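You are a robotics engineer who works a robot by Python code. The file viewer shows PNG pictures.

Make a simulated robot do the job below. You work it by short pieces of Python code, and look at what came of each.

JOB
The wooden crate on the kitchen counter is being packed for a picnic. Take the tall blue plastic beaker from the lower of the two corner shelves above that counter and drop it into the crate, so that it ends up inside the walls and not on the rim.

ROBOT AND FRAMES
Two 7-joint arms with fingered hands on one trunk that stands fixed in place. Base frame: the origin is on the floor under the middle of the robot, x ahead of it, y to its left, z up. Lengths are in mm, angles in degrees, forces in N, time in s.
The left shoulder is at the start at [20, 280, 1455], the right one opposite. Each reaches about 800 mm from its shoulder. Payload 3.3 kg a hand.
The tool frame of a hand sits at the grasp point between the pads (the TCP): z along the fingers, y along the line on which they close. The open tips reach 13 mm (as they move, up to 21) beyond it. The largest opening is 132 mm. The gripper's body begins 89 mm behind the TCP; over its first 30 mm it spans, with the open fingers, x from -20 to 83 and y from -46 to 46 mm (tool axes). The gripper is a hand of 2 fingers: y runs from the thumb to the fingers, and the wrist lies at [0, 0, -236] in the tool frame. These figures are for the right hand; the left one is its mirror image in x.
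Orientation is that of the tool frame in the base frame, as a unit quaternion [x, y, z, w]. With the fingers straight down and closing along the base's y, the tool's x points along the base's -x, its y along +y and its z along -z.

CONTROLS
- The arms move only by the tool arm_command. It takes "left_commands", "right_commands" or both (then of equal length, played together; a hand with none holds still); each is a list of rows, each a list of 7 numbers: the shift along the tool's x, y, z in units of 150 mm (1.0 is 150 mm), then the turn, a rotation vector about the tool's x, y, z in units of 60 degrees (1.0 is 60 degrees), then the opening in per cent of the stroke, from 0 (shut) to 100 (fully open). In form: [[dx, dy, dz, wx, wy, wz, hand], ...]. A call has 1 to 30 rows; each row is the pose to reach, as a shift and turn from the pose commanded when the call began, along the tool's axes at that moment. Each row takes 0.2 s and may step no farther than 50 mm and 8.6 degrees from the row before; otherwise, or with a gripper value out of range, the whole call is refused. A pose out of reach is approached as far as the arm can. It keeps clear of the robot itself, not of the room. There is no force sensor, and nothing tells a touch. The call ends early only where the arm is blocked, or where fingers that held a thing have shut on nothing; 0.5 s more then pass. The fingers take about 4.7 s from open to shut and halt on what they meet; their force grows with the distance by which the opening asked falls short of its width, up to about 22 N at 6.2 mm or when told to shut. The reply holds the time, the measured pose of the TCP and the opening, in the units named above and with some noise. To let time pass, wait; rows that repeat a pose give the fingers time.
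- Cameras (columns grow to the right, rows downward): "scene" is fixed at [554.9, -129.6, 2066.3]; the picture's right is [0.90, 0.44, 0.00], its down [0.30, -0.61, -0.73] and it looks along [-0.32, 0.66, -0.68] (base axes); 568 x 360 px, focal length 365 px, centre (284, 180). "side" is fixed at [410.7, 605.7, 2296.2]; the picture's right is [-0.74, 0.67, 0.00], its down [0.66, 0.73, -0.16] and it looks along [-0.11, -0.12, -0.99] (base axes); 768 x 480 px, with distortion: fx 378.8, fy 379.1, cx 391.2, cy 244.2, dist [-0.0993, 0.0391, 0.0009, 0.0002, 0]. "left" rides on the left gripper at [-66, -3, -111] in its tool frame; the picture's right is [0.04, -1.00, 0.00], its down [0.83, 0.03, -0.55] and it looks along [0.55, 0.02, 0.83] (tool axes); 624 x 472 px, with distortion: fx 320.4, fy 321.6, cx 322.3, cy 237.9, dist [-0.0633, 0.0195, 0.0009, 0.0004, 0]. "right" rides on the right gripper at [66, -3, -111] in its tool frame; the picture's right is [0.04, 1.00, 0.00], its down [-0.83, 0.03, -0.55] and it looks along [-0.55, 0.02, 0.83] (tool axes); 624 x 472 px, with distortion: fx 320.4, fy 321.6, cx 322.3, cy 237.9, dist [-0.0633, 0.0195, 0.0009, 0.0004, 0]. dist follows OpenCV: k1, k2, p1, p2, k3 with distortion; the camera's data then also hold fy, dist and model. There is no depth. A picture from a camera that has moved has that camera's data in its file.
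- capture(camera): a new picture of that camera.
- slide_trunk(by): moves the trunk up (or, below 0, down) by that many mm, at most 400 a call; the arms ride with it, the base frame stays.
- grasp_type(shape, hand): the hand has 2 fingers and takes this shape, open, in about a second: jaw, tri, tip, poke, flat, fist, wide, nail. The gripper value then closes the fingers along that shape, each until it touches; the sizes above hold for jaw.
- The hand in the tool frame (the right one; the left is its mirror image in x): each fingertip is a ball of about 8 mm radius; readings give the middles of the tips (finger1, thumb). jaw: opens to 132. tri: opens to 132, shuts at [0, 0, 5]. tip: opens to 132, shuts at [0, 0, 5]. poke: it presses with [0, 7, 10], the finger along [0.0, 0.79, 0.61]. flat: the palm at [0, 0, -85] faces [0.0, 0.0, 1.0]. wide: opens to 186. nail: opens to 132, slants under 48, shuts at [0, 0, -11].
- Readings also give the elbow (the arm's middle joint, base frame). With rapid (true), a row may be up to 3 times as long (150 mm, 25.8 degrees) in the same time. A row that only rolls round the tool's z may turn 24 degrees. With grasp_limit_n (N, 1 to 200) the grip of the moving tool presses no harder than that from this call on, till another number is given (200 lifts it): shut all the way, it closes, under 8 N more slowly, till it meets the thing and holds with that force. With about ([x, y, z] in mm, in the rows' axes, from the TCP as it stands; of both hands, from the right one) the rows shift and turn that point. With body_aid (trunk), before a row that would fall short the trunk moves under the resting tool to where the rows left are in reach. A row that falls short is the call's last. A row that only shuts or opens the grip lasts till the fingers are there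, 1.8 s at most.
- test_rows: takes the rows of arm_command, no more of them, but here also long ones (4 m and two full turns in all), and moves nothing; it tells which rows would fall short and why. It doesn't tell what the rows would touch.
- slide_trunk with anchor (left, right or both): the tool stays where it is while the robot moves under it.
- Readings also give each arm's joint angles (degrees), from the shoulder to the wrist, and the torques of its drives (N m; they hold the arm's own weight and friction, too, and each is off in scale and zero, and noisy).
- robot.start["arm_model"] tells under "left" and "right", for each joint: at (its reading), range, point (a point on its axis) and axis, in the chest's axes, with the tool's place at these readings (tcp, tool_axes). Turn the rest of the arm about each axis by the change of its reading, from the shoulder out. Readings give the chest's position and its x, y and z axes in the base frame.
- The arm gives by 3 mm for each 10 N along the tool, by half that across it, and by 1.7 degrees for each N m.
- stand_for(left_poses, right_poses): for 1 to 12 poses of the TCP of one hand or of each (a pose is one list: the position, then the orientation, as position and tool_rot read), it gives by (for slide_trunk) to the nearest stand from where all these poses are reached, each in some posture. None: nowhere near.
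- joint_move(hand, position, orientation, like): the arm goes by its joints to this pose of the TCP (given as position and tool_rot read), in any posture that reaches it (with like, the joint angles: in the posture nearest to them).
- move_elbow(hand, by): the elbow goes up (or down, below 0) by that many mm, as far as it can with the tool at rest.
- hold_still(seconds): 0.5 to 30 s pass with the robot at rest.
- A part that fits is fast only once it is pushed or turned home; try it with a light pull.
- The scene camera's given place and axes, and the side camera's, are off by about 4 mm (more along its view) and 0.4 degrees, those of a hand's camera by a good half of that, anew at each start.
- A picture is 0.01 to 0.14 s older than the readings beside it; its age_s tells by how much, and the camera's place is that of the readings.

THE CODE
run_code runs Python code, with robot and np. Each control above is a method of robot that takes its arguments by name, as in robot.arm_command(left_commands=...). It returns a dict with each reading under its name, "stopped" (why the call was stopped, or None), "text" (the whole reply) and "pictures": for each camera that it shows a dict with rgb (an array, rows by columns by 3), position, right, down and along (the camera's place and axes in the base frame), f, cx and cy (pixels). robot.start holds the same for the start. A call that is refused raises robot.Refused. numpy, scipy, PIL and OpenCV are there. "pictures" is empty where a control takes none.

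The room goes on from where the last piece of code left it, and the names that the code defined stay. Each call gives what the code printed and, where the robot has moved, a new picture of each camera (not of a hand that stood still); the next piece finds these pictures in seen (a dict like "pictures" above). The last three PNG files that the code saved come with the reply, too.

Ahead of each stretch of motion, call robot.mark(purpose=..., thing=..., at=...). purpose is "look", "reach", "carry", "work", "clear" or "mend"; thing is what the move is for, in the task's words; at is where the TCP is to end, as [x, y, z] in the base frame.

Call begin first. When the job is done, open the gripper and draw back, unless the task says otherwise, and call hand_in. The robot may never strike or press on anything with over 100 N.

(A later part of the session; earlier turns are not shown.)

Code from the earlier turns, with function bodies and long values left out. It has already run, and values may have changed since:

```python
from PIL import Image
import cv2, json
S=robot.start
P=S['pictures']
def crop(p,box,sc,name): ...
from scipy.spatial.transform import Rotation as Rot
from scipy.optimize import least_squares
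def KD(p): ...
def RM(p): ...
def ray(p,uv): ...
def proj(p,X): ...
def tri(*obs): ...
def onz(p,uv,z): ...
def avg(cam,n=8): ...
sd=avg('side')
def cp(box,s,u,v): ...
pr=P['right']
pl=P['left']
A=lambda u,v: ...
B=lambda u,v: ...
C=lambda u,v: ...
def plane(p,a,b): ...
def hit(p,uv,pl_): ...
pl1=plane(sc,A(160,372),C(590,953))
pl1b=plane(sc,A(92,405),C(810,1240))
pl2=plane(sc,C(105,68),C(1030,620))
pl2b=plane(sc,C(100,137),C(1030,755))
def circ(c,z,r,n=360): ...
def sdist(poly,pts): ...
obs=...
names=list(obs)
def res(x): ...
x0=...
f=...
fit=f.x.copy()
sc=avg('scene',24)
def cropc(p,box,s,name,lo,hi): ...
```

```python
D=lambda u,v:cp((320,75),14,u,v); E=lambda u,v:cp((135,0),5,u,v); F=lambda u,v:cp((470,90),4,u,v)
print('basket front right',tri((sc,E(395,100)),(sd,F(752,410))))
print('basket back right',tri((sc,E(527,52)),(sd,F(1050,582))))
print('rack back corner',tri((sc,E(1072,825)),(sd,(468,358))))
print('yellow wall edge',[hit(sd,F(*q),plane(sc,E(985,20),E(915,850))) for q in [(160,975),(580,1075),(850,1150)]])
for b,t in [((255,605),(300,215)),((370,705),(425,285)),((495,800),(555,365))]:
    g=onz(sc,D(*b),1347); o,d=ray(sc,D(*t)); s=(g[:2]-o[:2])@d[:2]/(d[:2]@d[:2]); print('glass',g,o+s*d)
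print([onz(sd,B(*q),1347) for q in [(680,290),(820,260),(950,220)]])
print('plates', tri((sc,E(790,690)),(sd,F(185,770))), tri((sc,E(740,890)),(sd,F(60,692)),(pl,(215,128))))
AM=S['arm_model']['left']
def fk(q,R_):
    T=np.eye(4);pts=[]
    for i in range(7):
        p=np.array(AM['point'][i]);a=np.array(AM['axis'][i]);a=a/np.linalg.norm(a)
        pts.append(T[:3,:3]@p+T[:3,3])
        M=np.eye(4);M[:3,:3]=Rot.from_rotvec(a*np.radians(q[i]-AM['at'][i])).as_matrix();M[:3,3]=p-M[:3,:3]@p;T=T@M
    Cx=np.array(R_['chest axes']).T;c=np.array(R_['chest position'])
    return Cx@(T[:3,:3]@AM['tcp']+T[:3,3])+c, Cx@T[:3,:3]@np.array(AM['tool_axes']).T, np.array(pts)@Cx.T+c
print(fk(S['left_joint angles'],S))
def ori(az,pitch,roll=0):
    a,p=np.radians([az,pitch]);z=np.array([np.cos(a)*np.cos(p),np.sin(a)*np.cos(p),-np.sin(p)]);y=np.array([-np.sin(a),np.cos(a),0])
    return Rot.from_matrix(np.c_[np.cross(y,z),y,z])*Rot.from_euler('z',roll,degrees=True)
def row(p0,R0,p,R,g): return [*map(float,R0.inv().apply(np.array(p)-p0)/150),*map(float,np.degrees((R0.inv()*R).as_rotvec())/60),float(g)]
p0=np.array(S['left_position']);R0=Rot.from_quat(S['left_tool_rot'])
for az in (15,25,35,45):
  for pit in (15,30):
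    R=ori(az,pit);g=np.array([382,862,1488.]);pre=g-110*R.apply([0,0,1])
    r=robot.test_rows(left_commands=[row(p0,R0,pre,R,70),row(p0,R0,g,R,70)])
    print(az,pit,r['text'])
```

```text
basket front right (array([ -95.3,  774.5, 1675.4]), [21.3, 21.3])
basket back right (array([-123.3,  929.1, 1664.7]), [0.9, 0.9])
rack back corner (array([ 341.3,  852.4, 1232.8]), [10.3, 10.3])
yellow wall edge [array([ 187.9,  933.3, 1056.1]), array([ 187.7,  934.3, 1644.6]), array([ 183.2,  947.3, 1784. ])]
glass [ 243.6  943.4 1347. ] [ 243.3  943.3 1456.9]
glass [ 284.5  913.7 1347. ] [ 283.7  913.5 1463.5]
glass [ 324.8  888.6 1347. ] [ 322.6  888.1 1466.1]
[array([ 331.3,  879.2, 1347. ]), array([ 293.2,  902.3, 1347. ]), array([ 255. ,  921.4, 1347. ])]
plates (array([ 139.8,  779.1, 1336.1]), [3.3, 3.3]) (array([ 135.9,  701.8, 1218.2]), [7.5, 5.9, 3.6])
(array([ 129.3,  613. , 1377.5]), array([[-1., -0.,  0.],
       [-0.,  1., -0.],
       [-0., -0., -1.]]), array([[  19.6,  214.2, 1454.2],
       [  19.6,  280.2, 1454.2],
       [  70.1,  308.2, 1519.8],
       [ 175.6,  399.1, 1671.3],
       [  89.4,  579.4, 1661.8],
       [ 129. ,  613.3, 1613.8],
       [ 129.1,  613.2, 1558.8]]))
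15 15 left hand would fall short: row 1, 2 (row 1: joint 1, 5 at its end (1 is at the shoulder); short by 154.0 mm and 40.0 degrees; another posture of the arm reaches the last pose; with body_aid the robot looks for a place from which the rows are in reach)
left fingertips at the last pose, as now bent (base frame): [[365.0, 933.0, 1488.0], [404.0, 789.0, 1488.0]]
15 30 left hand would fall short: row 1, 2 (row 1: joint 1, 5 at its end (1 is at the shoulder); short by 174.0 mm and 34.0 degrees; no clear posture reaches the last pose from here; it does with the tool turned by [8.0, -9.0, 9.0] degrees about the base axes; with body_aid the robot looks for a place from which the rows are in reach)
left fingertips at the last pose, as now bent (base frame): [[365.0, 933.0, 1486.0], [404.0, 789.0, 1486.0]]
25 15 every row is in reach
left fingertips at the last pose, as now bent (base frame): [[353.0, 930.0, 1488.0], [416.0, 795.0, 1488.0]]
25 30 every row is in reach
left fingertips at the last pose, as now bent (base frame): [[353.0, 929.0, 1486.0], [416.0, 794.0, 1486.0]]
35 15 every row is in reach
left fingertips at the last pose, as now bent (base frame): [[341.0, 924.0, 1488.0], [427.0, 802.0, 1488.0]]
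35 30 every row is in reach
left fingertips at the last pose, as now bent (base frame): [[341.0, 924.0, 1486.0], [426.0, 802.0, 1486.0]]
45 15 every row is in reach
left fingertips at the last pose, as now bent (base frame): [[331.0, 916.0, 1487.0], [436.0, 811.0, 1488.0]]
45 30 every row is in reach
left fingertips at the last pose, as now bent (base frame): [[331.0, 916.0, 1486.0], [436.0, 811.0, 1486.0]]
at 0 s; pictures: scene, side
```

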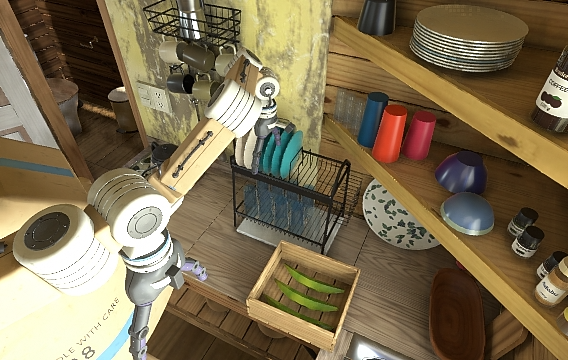

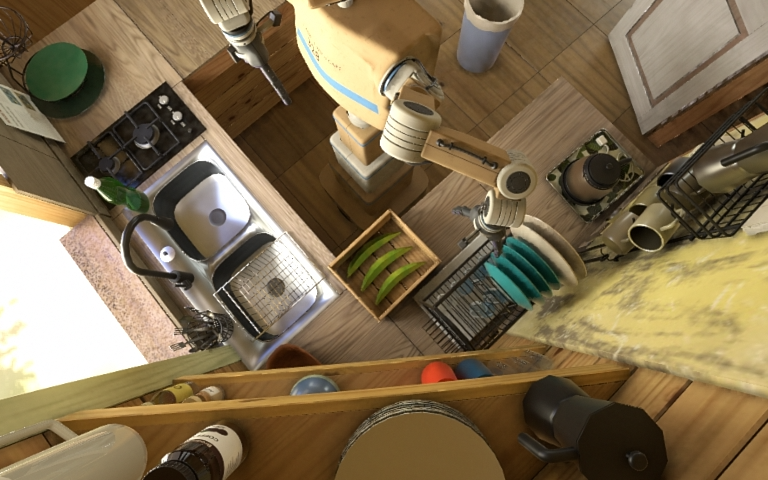

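```python
for az,pit in ((20,15),(22,18),(25,18),(25,22)):
  for pe in (95,105):
    R=ori(az,pit);z=R.apply([0,0,1]);g=np.array([382,862,1486.])-8*z;pre=g-100*z
    W=[(pre,R),(g,R),(g+[0,0,15],R),(g+[-66,-88,25],R),((325,640,1440),ori(15,40)),((360,520,1250),ori(5,80)),((385,520,1080),ori(0,pe)),((385,520,985),ori(0,pe))]
    r=robot.test_rows(left_commands=[row(p0,R0,p,Q,60) for p,Q in W])
    print(az,pit,pe,r['text'])
B2=lambda u,v:cp((320,200),7,u,v)
for q in [(330,320),(380,385),(420,410),(475,470),(520,495),(570,560)]: print(onz(sd,B2(*q),920))
```

```text
20 15 95 left hand would fall short: row 1 (row 1: joint 1, 5 at its end (1 is at the shoulder); short by 88.0 mm and 23.0 degrees; another posture of the arm reaches the last pose; with body_aid the robot looks for a place from which the rows are in reach)
left fingertips at the last pose, as now bent (base frame): [[383.0, 593.0, 981.0], [384.0, 444.0, 980.0]]
20 15 105 left hand would fall short: row 1, 8 (row 1: joint 1, 5 at its end (1 is at the shoulder); short by 88.0 mm and 23.0 degrees; another posture of the arm reaches the last pose; with body_aid the robot looks for a place from which the rows are in reach)
left fingertips at the last pose, as now bent (base frame): [[383.0, 593.0, 981.0], [383.0, 444.0, 981.0]]
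22 18 95 every row is in reach
left fingertips at the last pose, as now bent (base frame): [[383.0, 593.0, 981.0], [384.0, 444.0, 980.0]]
22 18 105 left hand would fall short: row 8 (row 8: joint 3 at its end (1 is at the shoulder); short by 24.0 mm and 0.0 degrees; another posture of the arm reaches the last pose; with body_aid the robot looks for a place from which the rows are in reach)
left fingertips at the last pose, as now bent (base frame): [[383.0, 593.0, 981.0], [383.0, 444.0, 981.0]]
25 18 95 every row is in reach
left fingertips at the last pose, as now bent (base frame): [[383.0, 593.0, 981.0], [384.0, 444.0, 980.0]]
25 18 105 left hand would fall short: row 8 (row 8: joint 3 at its end (1 is at the shoulder); short by 25.0 mm and 0.0 degrees; another posture of the arm reaches the last pose; with body_aid the robot looks for a place from which the rows are in reach)
left fingertips at the last pose, as now bent (base frame): [[383.0, 593.0, 981.0], [383.0, 444.0, 981.0]]
25 22 95 every row is in reach
left fingertips at the last pose, as now bent (base frame): [[383.0, 593.0, 981.0], [384.0, 444.0, 980.0]]
25 22 105 left hand would fall short: row 8 (row 8: joint 3 at its end (1 is at the shoulder); short by 25.0 mm and 0.0 degrees; another posture of the arm reaches the last pose; with body_aid the robot looks for a place from which the rows are in reach)
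left fingertips at the last pose, as now bent (base frame): [[383.0, 593.0, 981.0], [383.0, 444.0, 981.0]]
[332.5 386.6 920. ]
[335.8 429.9 920. ]
[329.  453.8 920. ]
[328.7 496.4 920. ]
[320.  521.7 920. ]
[323.3 564.1 920. ]
at 0 s; pictures: scene, side
```

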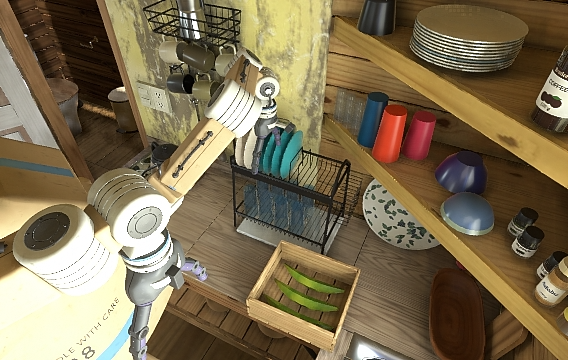

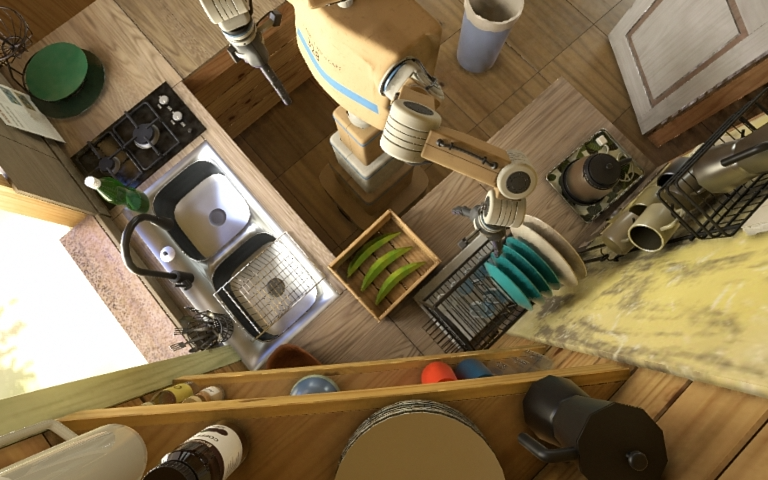

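```python
from scipy.interpolate import PchipInterpolator, CubicSpline
rng=np.array(AM['range'])
def ik(p,R,q0,St,w=0.02):
    def r(q):
        a,M,_=fk(q,St)
        m=np.minimum(q-rng[:,0],rng[:,1]-q)
        return np.r_[a-p,4*np.degrees((R.inv()*Rot.from_matrix(M)).as_rotvec()),w*(q-q0),0.03*np.maximum(0,15-m)]
    s=least_squares(r,np.clip(q0,rng[:,0]+.1,rng[:,1]-.1),bounds=(rng[:,0],rng[:,1]));return s.x,np.linalg.norm(s.fun[:6])
def path(W,vmax=36,wmax=7,nmin=3):
    """smooth eased path through waypoints (p,R,grip); first is the present pose"""
    Ra=W[0][1];X=np.array([np.r_[p,np.degrees((Ra.inv()*R).as_rotvec()),g] for p,R,g in W],float)
    cost=lambda X:np.maximum(np.linalg.norm(np.diff(X[:,:3],axis=0),axis=1)/vmax,np.linalg.norm(np.diff(X[:,3:6],axis=0),axis=1)/wmax)
    t=np.r_[0,np.cumsum(cost(X))];sp=PchipInterpolator(t,X)
    tt=np.linspace(0,t[-1],600);s=np.r_[0,np.cumsum(cost(sp(tt)))]
    n=nmin
    while True:
        v=np.minimum(1,np.minimum(np.arange(1,n+1),np.arange(n,0,-1))/3)
        if v.sum()>=s[-1]:break
        n+=1
    Y=sp(np.interp(np.cumsum(v)/v.sum()*s[-1],s,tt))
    return [(y[:3],Ra*Rot.from_rotvec(np.radians(y[3:6])),float(np.clip(y[6],0,100))) for y in Y]
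Rg=ori(25,20);zg=Rg.apply([0,0,1]);g=np.array([382,862,1486.])-8*zg;pre=g-75*zg
PP=path([(p0,R0,100),(pre,Rg,60)])
q=np.array(S['left_joint angles'])
for p,R,_ in PP+[(g,Rg,60)]:
    q,e=ik(p,R,q,S);pts=fk(q,S)[2];print(p,q,round(e,1),pts[3],pts[4],pts[5])
rows=[row(p0,R0,*w) for w in PP]
print(len(rows),robot.test_rows(left_commands=rows+[row(p0,R0,g,Rg,60)])['text'])
```

```text
[ 138.7  622.8 1381.4] [ 146.8   19.    75.6   95.6   72.6   49.1 -129.1] 0.0 [ 159.4  401.1 1681.1] [  87.8  586.9 1662.3] [ 130.5  621.4 1617.5]
[ 149.5  635.7 1389.7] [ 151.7   20.2   77.6   93.    70.6   49.1 -126.8] 0.0 [ 139.3  406.6 1689.4] [  77.9  595.5 1665.4] [ 124.2  630.1 1624.6]
[ 165.7  655.1 1402.1] [ 157.1   22.4   79.2   88.7   70.    47.6 -122.9] 0.0 [ 115.3  417.  1694.5] [  64.3  608.8 1668.6] [ 115.3  642.4 1632.7]
[ 181.8  674.4 1414.6] [ 161.1   24.9   80.1   84.5   70.6   45.1 -118.9] 0.0 [  96.6  428.1 1694.7] [  52.7  621.8 1669.7] [ 107.2  654.  1637.9]
[ 198.   693.7 1427.1] [ 164.2   27.4   80.6   80.4   71.4   41.5 -115.1] 0.0 [  82.1  439.2 1691.8] [  43.3  634.2 1668.8] [ 100.3  665.1 1640.3]
[ 214.2  713.1 1439.6] [ 166.4   30.    80.9   76.6   72.3   37.2 -111.6] 0.0 [  71.4  450.1 1686.8] [  36.1  646.  1666.1] [  95.   675.6 1640.1]
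[ 230.4  732.4 1452. ] [ 167.8   32.6   81.1   73.1   73.    32.  -108.4] 0.0 [  64.2  460.6 1680.3] [  31.5  657.2 1661.8] [  91.5  685.7 1637.4]
[ 246.6  751.7 1464.5] [ 168.4   35.2   81.3   69.7   73.5   26.1 -105.5] 0.0 [  60.1  470.8 1672.5] [  29.4  667.9 1656.2] [  90.2  695.6 1632.5]
[ 262.8  771.  1477. ] [ 168.3   37.8   81.5   66.4   73.6   19.5 -102.5] 0.0 [  58.8  480.8 1663.7] [  30.2  678.3 1649.3] [  91.1  705.4 1625.5]
[ 278.9  790.4 1489.4] [167.4  40.4  82.   63.1  73.4  12.3 -99.6] 0.0 [  60.1  490.4 1653.7] [  33.9  688.4 1641.4] [  94.7  715.1 1616.8]
[ 295.1  809.7 1501.9] [165.8  43.1  82.8  59.7  72.6   4.8 -96.3] 0.0 [  63.6  499.8 1642.6] [  40.7  698.3 1632.5] [ 100.9  725.1 1606.6]
[ 305.9  822.6 1510.2] [163.9  45.   83.1  57.   72.   -0.9 -93.5] 0.0 [  68.1  506.  1633.9] [  47.3  704.9 1626.8] [ 106.7  731.8 1599.1]
[ 311.3  829.  1514.4] [162.2  46.   82.9  55.3  72.1  -4.6 -91.4] 0.0 [  72.   509.2 1628.7] [  51.6  708.2 1624.6] [ 110.   735.3 1595.2]
[ 375.2  858.8 1488.7] [153.2  56.8 100.7  33.9  60.7   3.1 -83.5] 0.0 [  85.7  539.2 1573.3] [ 112.3  736.8 1590.2] [ 173.9  765.  1569.6]
13 every row is in reach
left fingertips at the last pose, as now bent (base frame): [[346.0, 926.0, 1488.0], [409.0, 791.0, 1488.0]]
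at 0 s; pictures: scene, side
```

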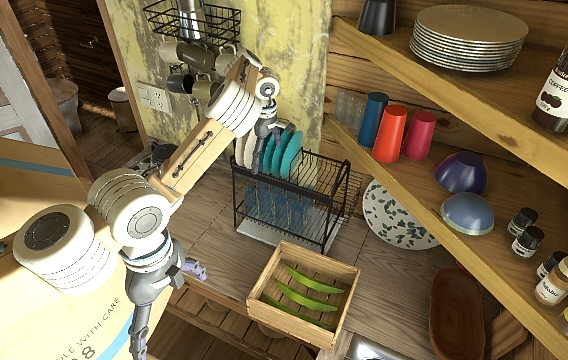

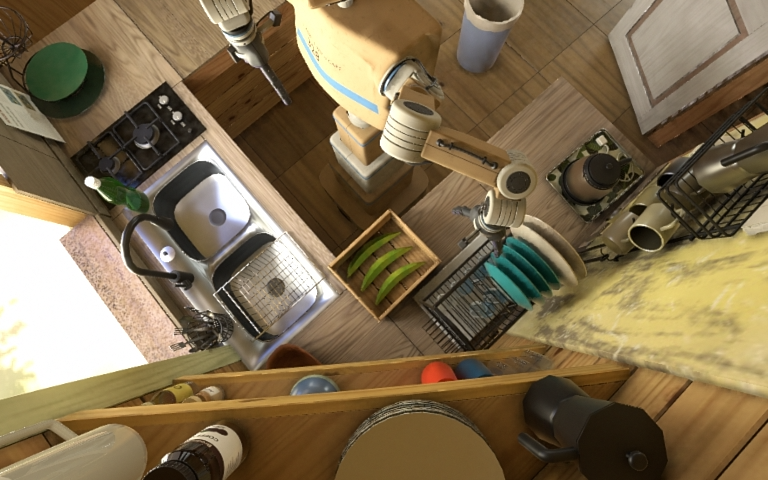

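```python
Rm=R0*Rot.from_rotvec((R0.inv()*Rg).as_rotvec()*.5)
PP=path([(p0,R0,100),((238,715,1452),Rm,80),(pre,Rg,60)])
rows=[row(p0,R0,*w) for w in PP]
t=robot.test_rows(left_commands=rows+[row(p0,R0,g,Rg,60)])['text'];print(t)
if 'every row' in t:
    robot.mark(purpose='reach',thing='tall blue plastic beaker',at=[float(v) for v in g])
    r=robot.arm_command(left_commands=rows);print(r['text']);cur=(pre,Rg,60)
```

```text
every row is in reach
left fingertips at the last pose, as now bent (base frame): [[346.0, 926.0, 1488.0], [409.0, 791.0, 1488.0]]
clock: 3.9
left_position: [307.8, 826.8, 1515.5]
left_tool_rot: [-0.178, 0.8, 0.125, 0.559]
left_finger_gap: 78.7
left_shape: jaw
left_fingertips: [[-0.2, 47.6, 5.1], [-0.5, -47.8, 4.7]]
left_joint angles: [167.4, 43.6, 86.1, 60.8, 68.3, 0.7, -97.3]
left_joint torques: [2.68, -11.68, -0.31, -4.65, 0.27, -0.68, -0.07]
left_elbow: [59.3, 501.3, 1643.3]
right_position: [281.2, 44.8, 1536.8]
right_tool_rot: [0.0, 1.0, -0.001, -0.001]
right_finger_gap: 131.9
right_shape: jaw
right_fingertips: [[0.3, 74.0, 5.4], [-0.3, -74.2, 4.7]]
right_joint angles: [159.7, -17.9, -131.9, 54.1, 21.7, 100.0, 161.8]
right_joint torques: [6.89, 8.53, 0.36, -4.81, 0.04, 0.08, -0.03]
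right_elbow: [131.4, -171.3, 1703.1]
left joints allow a turn about the tool's z of: [90.0, -270.0]
trunk travel left (down, up): [-736.0, 25.0]
chest position: [2.9, 3.7, 1454.6]
chest axes: [[1.0, 0.0, -0.0018], [0.0, 1.0, -0.0031], [0.0018, 0.0031, 1.0]]
at 4 s; pictures: scene, left, side
```

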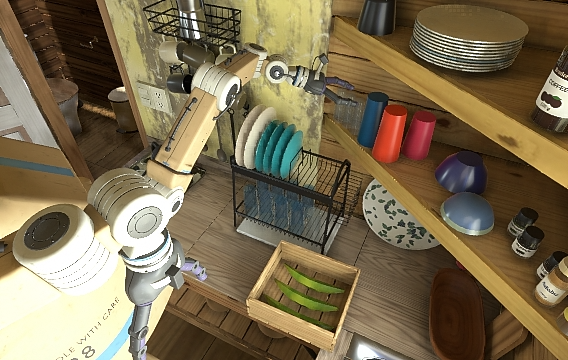

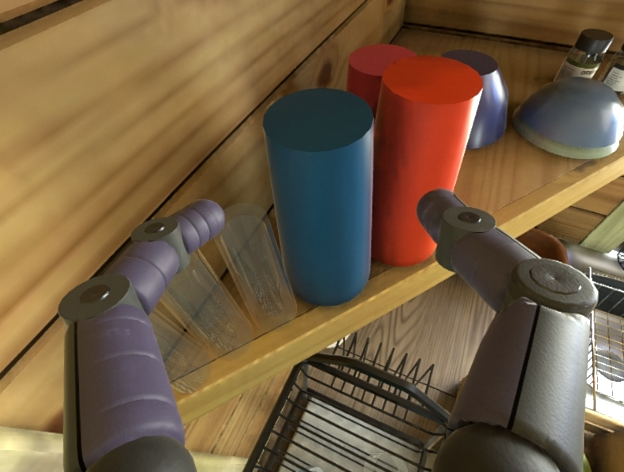

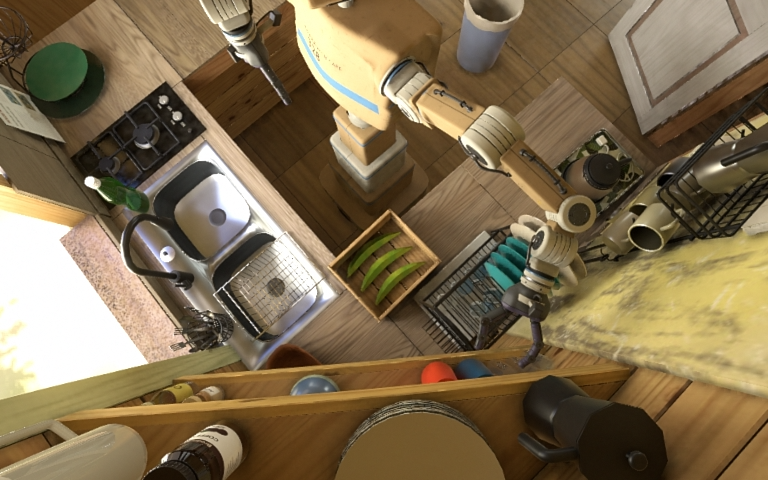

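```python
rs=[robot.capture(camera='left') for i in range(6)]
print([k for k in rs[0]])
print(np.array([x['pictures']['left']['position'] for x in rs]))
if 'left_position' in rs[0]: print(np.array([x['left_position'] for x in rs]))
print(fk(r['left_joint angles'],r)[0])
def avg(cam,n=8):
    ps=[robot.capture(camera=cam)['pictures'][cam] for i in range(n)]
    p=dict(ps[-1]); p['rgb']=np.mean([q['rgb'] for q in ps],0).round().astype(np.uint8)
    for k in('position','right','down','along'):p[k]=np.mean([q[k] for q in ps],0)
    return p
L1=avg('left');sc1=avg('scene');sd1=avg('side')
def over(p,box,s,name,curves=(),dots=()):
    im=np.array(Image.fromarray(p['rgb']).crop(box).resize(((box[2]-box[0])*s,(box[3]-box[1])*s),Image.BICUBIC))
    for c in curves:
        for u in (proj(p,c)-box[:2])*s: cv2.circle(im,(int(u[0]),int(u[1])),1,(0,255,0),-1)
    for c in dots:
        for u in (proj(p,c)-box[:2])*s: cv2.circle(im,(int(u[0]),int(u[1])),4,(255,255,0),-1)
    Image.fromarray(im).save(name)
def cones(x): 
    o=[]
    for cx,cy,h,r0,r1 in x[1:16].reshape(3,5): o+=[circ((cx,cy),x[0]+h,r1,70),circ((cx,cy),x[0],r0,70)]
    return o
tips=Rot.from_quat(r['left_tool_rot']).apply(r['left_fingertips'])+r['left_position']
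over(L1,(160,30,510,340),4,'a.png',cones(fit),[tips])
over(sc1,(290,40,440,170),7,'b.png',cones(fit),[tips])
over(sd1,(410,270,570,400),7,'c.png',cones(fit),[tips])
```

```text
['stopped', 'text', 'taken', 'pictures']
[[ 235.9  789.8 1615.7]
 [ 235.9  789.8 1615.7]
 [ 235.9  789.8 1615.7]
 [ 235.9  789.8 1615.7]
 [ 235.9  789.8 1615.7]
 [ 235.9  789.8 1615.7]]
[ 305.8  823.3 1519.8]
at 4 s; pictures: a.png, b.png, c.png
```

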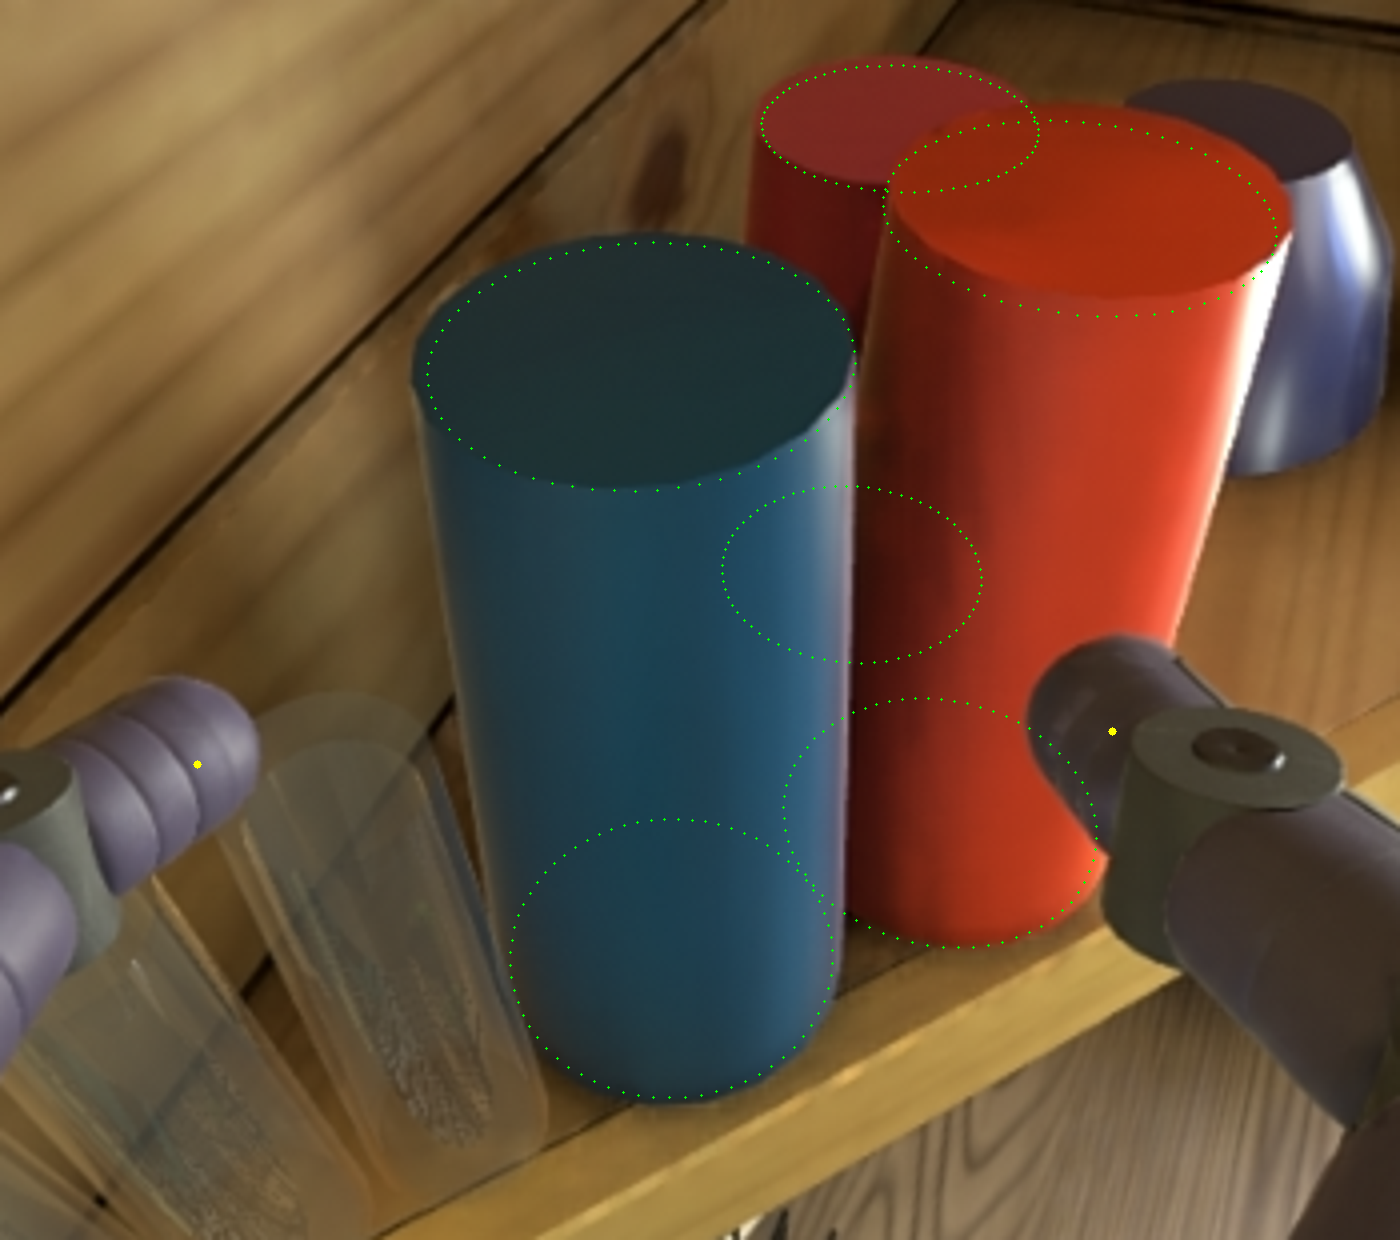

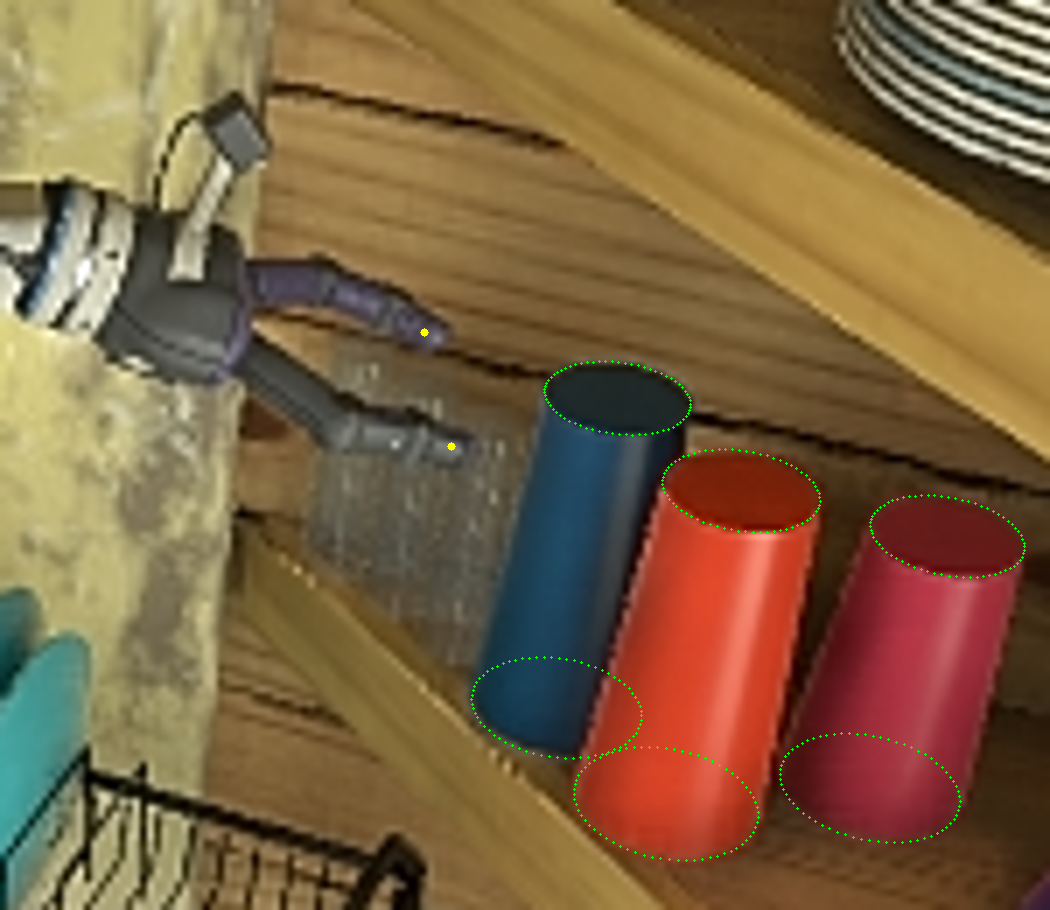

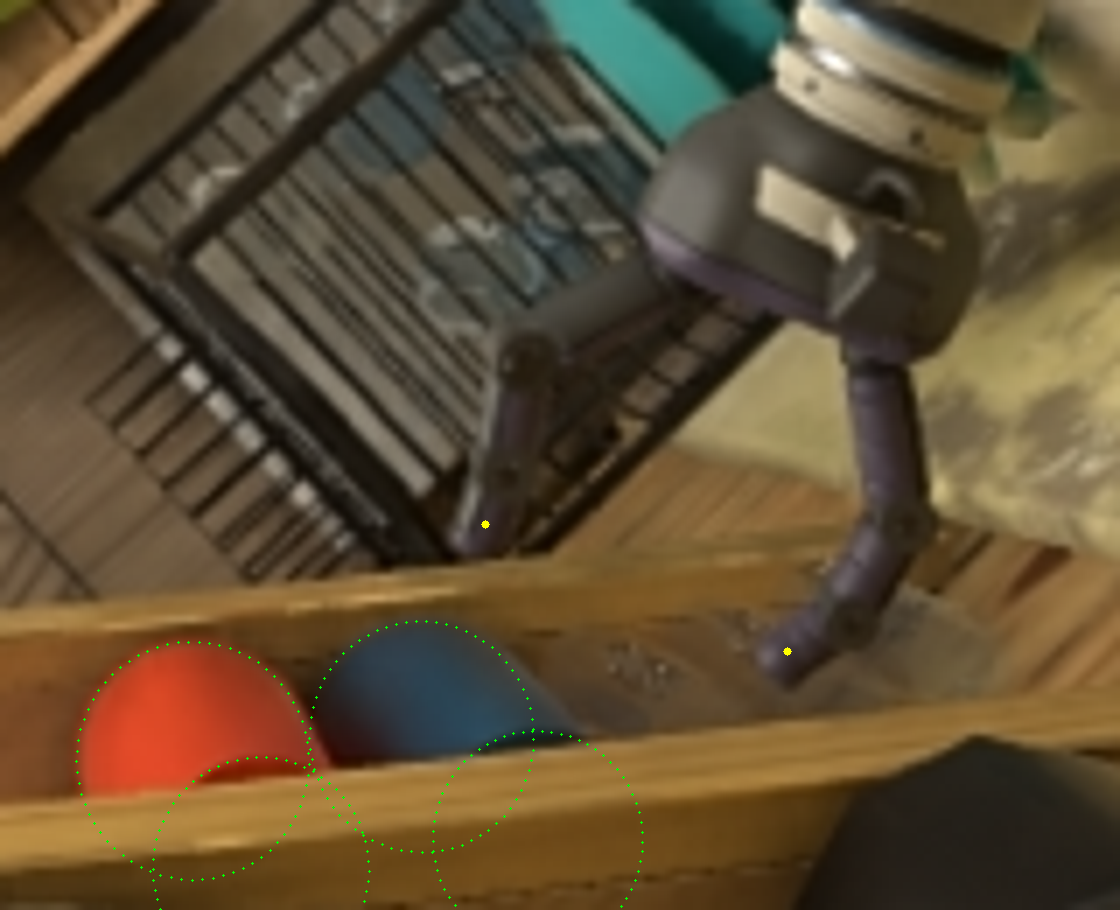

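```python
G=lambda u,v:cp((160,30),4,u,v)
obs['blue']+=[(L1,'top',[G(*q) for q in [(412,375),(450,295),(540,248),(650,232),(750,247),(830,295),(856,355),(815,425),(720,477),(620,490),(510,472),(440,425)]]),
  (L1,'sil',[G(*q) for q in [(440,600),(475,800),(505,990),(560,1075),(670,1104),(780,1072),(840,980),(849,750),(853,550)]])]
obs['red']+=[(L1,'top',[G(*q) for q in [(888,190),(950,125),(1070,103),(1200,130),(1292,215),(1240,277),(1120,297),(980,270)]]),
  (L1,'sil',[G(*q) for q in [(868,320),(1235,440),(1185,610),(1100,885),(1040,935),(960,950),(880,933)]])]
f=least_squares(res,fit,jac=lambda x:np.array([(res(x+0.2*e)-res(x-0.2*e))/0.4 for e in np.eye(len(x))]).T)
fit=f.x.copy();print(fit[0],fit[1:].reshape(3,5),np.std(f.fun))
gt=tri((L1,G(335,745)),(sc,D(555,365)));print('glass top',gt)
pm=np.array(r['left_position']);Rmeas=Rot.from_quat(r['left_tool_rot'])
print('cam in tool',Rmeas.inv().apply(L1['position']-pm),'tcp from cam',L1['position']-Rmeas.apply([-66,-3,-111]),np.degrees((Rg.inv()*Rmeas).as_rotvec()))
H=lambda u,v:cp((410,270),7,u,v)
for a,b in [((470,217),(505,470)),((548,275),(522,357)),((156,229),(848,620)),((95,295),(908,522))]:
    X,e=tri((L1,a),(sd1,H(*b)));print(Rmeas.inv().apply(X-pm),e)
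bc=np.r_[fit[1:3],1486];print('blue in tool',Rmeas.inv().apply(bc-pm))
for dz in (0,3):
  T=bc+(dz-5)*zg
  for n,c,rad in [('tip',(0,-47.7,5),8),('dj',(0,-56,-18),10),('mj',(0,-66,-52),12)]:
    X=T+Rg.apply(c);print(dz,n,X,np.linalg.norm(X[:2]-fit[6:8])-33-rad)
```

```text
1347.6080608236614 [[382.1 863.1 162.9  42.   31.7]
 [446.7 812.4 164.1  41.6  31.4]
 [526.2 864.  133.1  39.3  30.8]] 0.5625382498010201
glass top (array([ 324.8,  887.1, 1469.7]), [3.1, 3.1])
cam in tool [ -66.3   -2.9 -110.3] tcp from cam [ 308.4  827.2 1515.6] [-0.1  0.1  0. ]
[ -9.9 -51.6 -15.9] [0.5, 0.5]
[ -9.8 -60.9 -47.9] [1.3, 1.3]
[ -9.4  57.  -14.7] [1.8, 1.8]
[-11.1  58.  -49.4] [1.7, 1.7]
blue in tool [-0.7  1.2 87.8]
0 tip [ 402.3  819.8 1486. ] 3.977305140599732
0 dj [ 386.2  803.2 1493.9] 18.12206447107799
0 mj [ 361.5  780.6 1505.5] 45.881377868131025
3 tip [ 404.9  821.  1485. ] 1.686278746078699
3 dj [ 388.8  804.4 1492.8] 15.42268492724994
3 mj [ 364.1  781.8 1504.5] 43.071514457933475
at 4 s; pictures: none, as the robot has not moved
```

```python
Rg2=ori(22.5,20);zg=Rg2.apply([0,0,1]);bc=np.r_[fit[1:3],1485];g=bc-4.5*zg
pb=(pm+np.array([308.4,827.2,1515.6]))/2
PP=path([(pb,Rg,57),(g,Rg2,57)],vmax=20)
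rows=[row(pb,Rg,*w) for w in PP]
t=robot.test_rows(left_commands=rows)['text'];print(t,g)
if 'every row' in t:
    robot.mark(purpose='reach',thing='tall blue plastic beaker',at=[float(v) for v in g])
    r=robot.arm_command(left_commands=rows);print(r['text']);cur=(g,Rg2,57)
    L2=avg('left',3);sc1=avg('scene',4)
    tips=Rot.from_quat(r['left_tool_rot']).apply(r['left_fingertips'])+r['left_position']
    over(L2,(130,60,560,400),3,'a.png',cones(fit)+[circ(bc,1485,33.2,90)],[tips])
    over(sc1,(310,40,450,170),7,'b.png',cones(fit),[tips])
```

```text
every row is in reach
left fingertips at the last pose, as now bent (base frame): [[366.0, 907.0, 1485.0], [402.0, 820.0, 1485.0]] [ 378.2  861.5 1486.5]
clock: 5.9
left_position: [379.9, 863.3, 1485.3]
left_tool_rot: [-0.161, 0.803, 0.112, 0.562]
left_finger_gap: 76.1
left_shape: jaw
left_fingertips: [[0.1, 46.1, 5.2], [-0.4, -45.5, 5.0]]
left_joint angles: [153.5, 63.6, 106.6, 21.6, 61.6, 11.1, -82.2]
left_joint torques: [4.82, -12.09, 0.67, -4.65, -0.23, -0.66, -0.04]
left_elbow: [73.7, 552.1, 1544.6]
right_position: [280.5, 45.0, 1536.4]
right_tool_rot: [0.0, 1.0, -0.001, -0.001]
right_finger_gap: 131.9
right_shape: jaw
right_fingertips: [[0.3, 74.0, 5.4], [-0.3, -74.2, 4.7]]
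right_joint angles: [159.8, -17.7, -131.9, 54.3, 21.8, 100.0, 161.9]
right_joint torques: [6.52, 8.16, -0.02, -4.85, 0.0, 0.11, -0.01]
right_elbow: [130.3, -174.1, 1699.0]
left joints allow a turn about the tool's z of: [90.0, -280.0]
trunk travel left (down, up): [-736.0, 25.0]
chest position: [3.2, 4.1, 1454.5]
chest axes: [[1.0, 0.0, -0.002], [0.0, 1.0, -0.0035], [0.002, 0.0035, 1.0]]
at 6 s; pictures: scene, left, side, a.png, b.png
```

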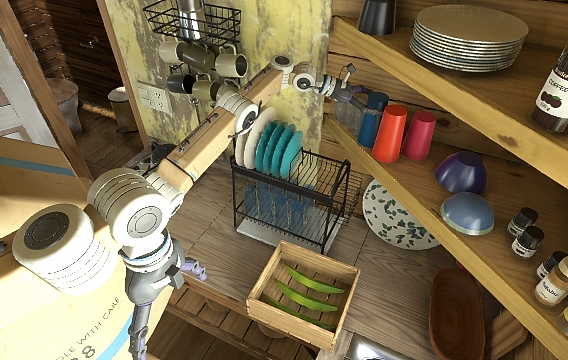

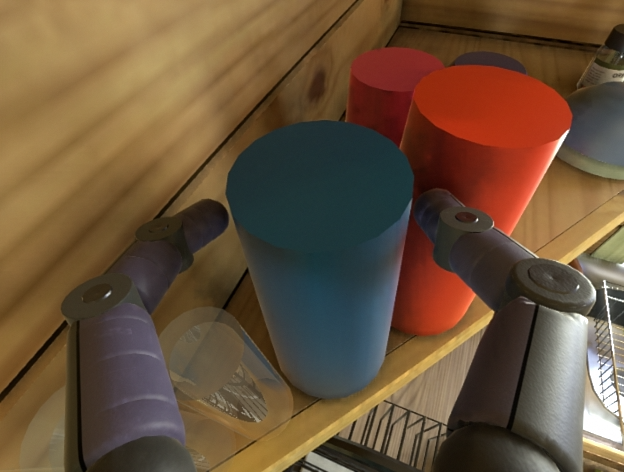

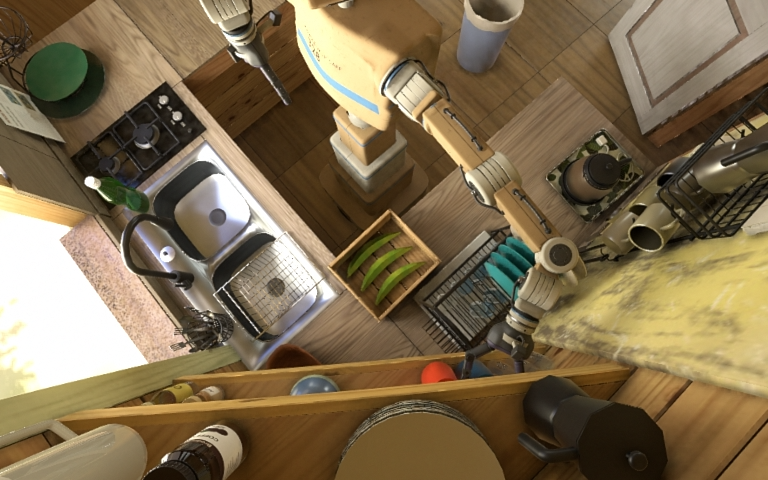

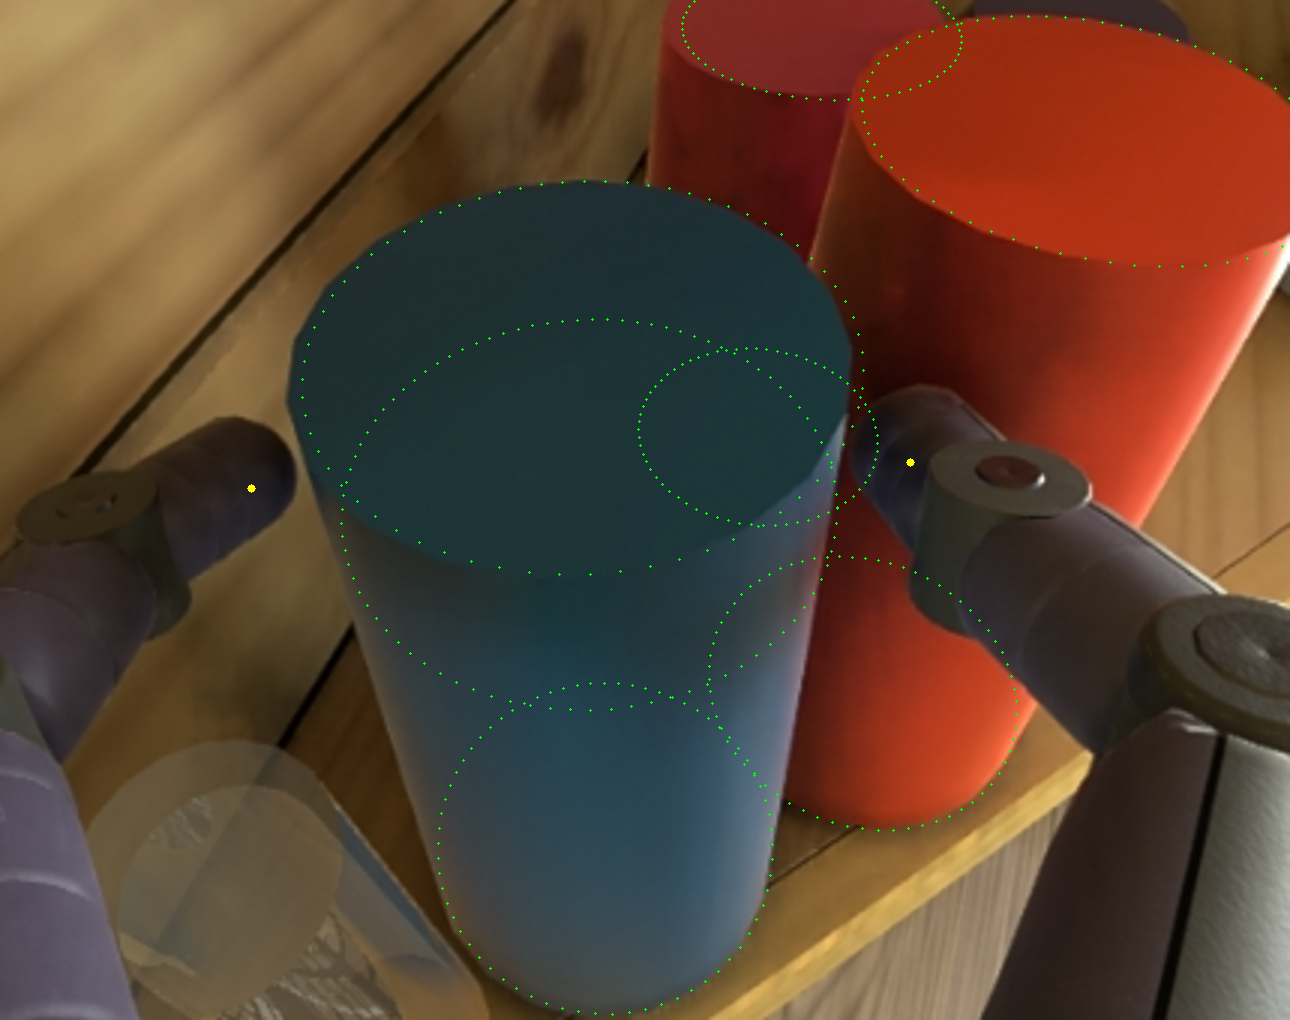

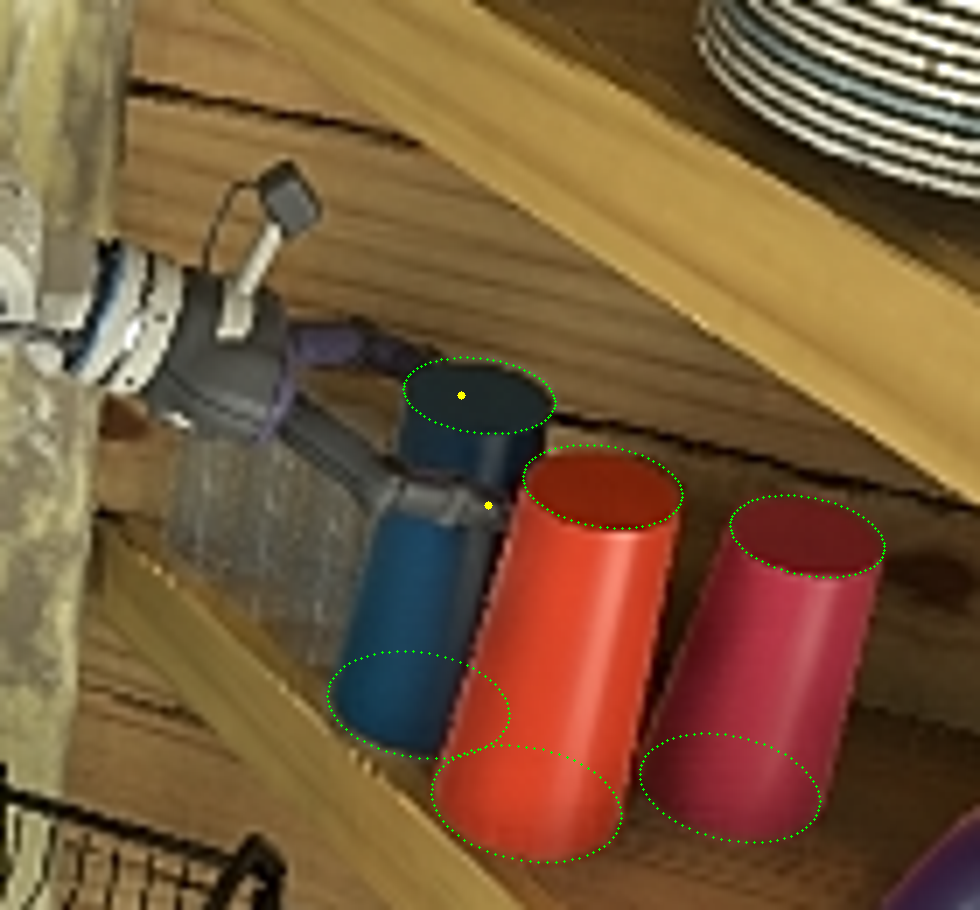

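```python
robot.mark(purpose='reach',thing='tall blue plastic beaker',at=[float(v) for v in g])
r=robot.arm_command(left_commands=[[0,0,0,0,0,0,0]]);print(r['text']);cur=(g,Rg2,0)
cropc(L1,(190,190,330,350),7,'a.png',30,160)
cropc(L2,(130,290,330,450),6,'b.png',30,160)
```

```text
clock: 7.6
left_position: [380.3, 863.3, 1485.1]
left_tool_rot: [-0.161, 0.803, 0.112, 0.562]
left_finger_gap: 54.1
left_shape: jaw
left_fingertips: [[0.1, 35.2, 5.4], [-0.4, -35.9, 4.2]]
left_joint angles: [153.5, 63.5, 106.6, 21.6, 61.7, 11.0, -82.2]
left_joint torques: [5.51, -11.67, 0.61, -5.0, -0.19, -0.58, -0.03]
left_elbow: [73.7, 552.1, 1544.6]
right_position: [280.7, 45.2, 1536.2]
right_tool_rot: [0.0, 1.0, -0.001, -0.001]
right_finger_gap: 131.9
right_shape: jaw
right_fingertips: [[0.3, 74.0, 5.4], [-0.3, -74.2, 4.7]]
right_joint angles: [159.8, -17.8, -131.9, 54.2, 21.8, 100.0, 161.9]
right_joint torques: [7.11, 8.79, 0.37, -4.67, 0.05, 0.04, 0.0]
right_elbow: [130.3, -174.1, 1699.0]
left joints allow a turn about the tool's z of: [90.0, -280.0]
trunk travel left (down, up): [-736.0, 25.0]
chest position: [3.4, 4.2, 1454.5]
chest axes: [[1.0, 0.0, -0.0021], [0.0, 1.0, -0.0035], [0.0021, 0.0035, 1.0]]
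at 8 s; pictures: scene, left, side, a.png, b.png
```

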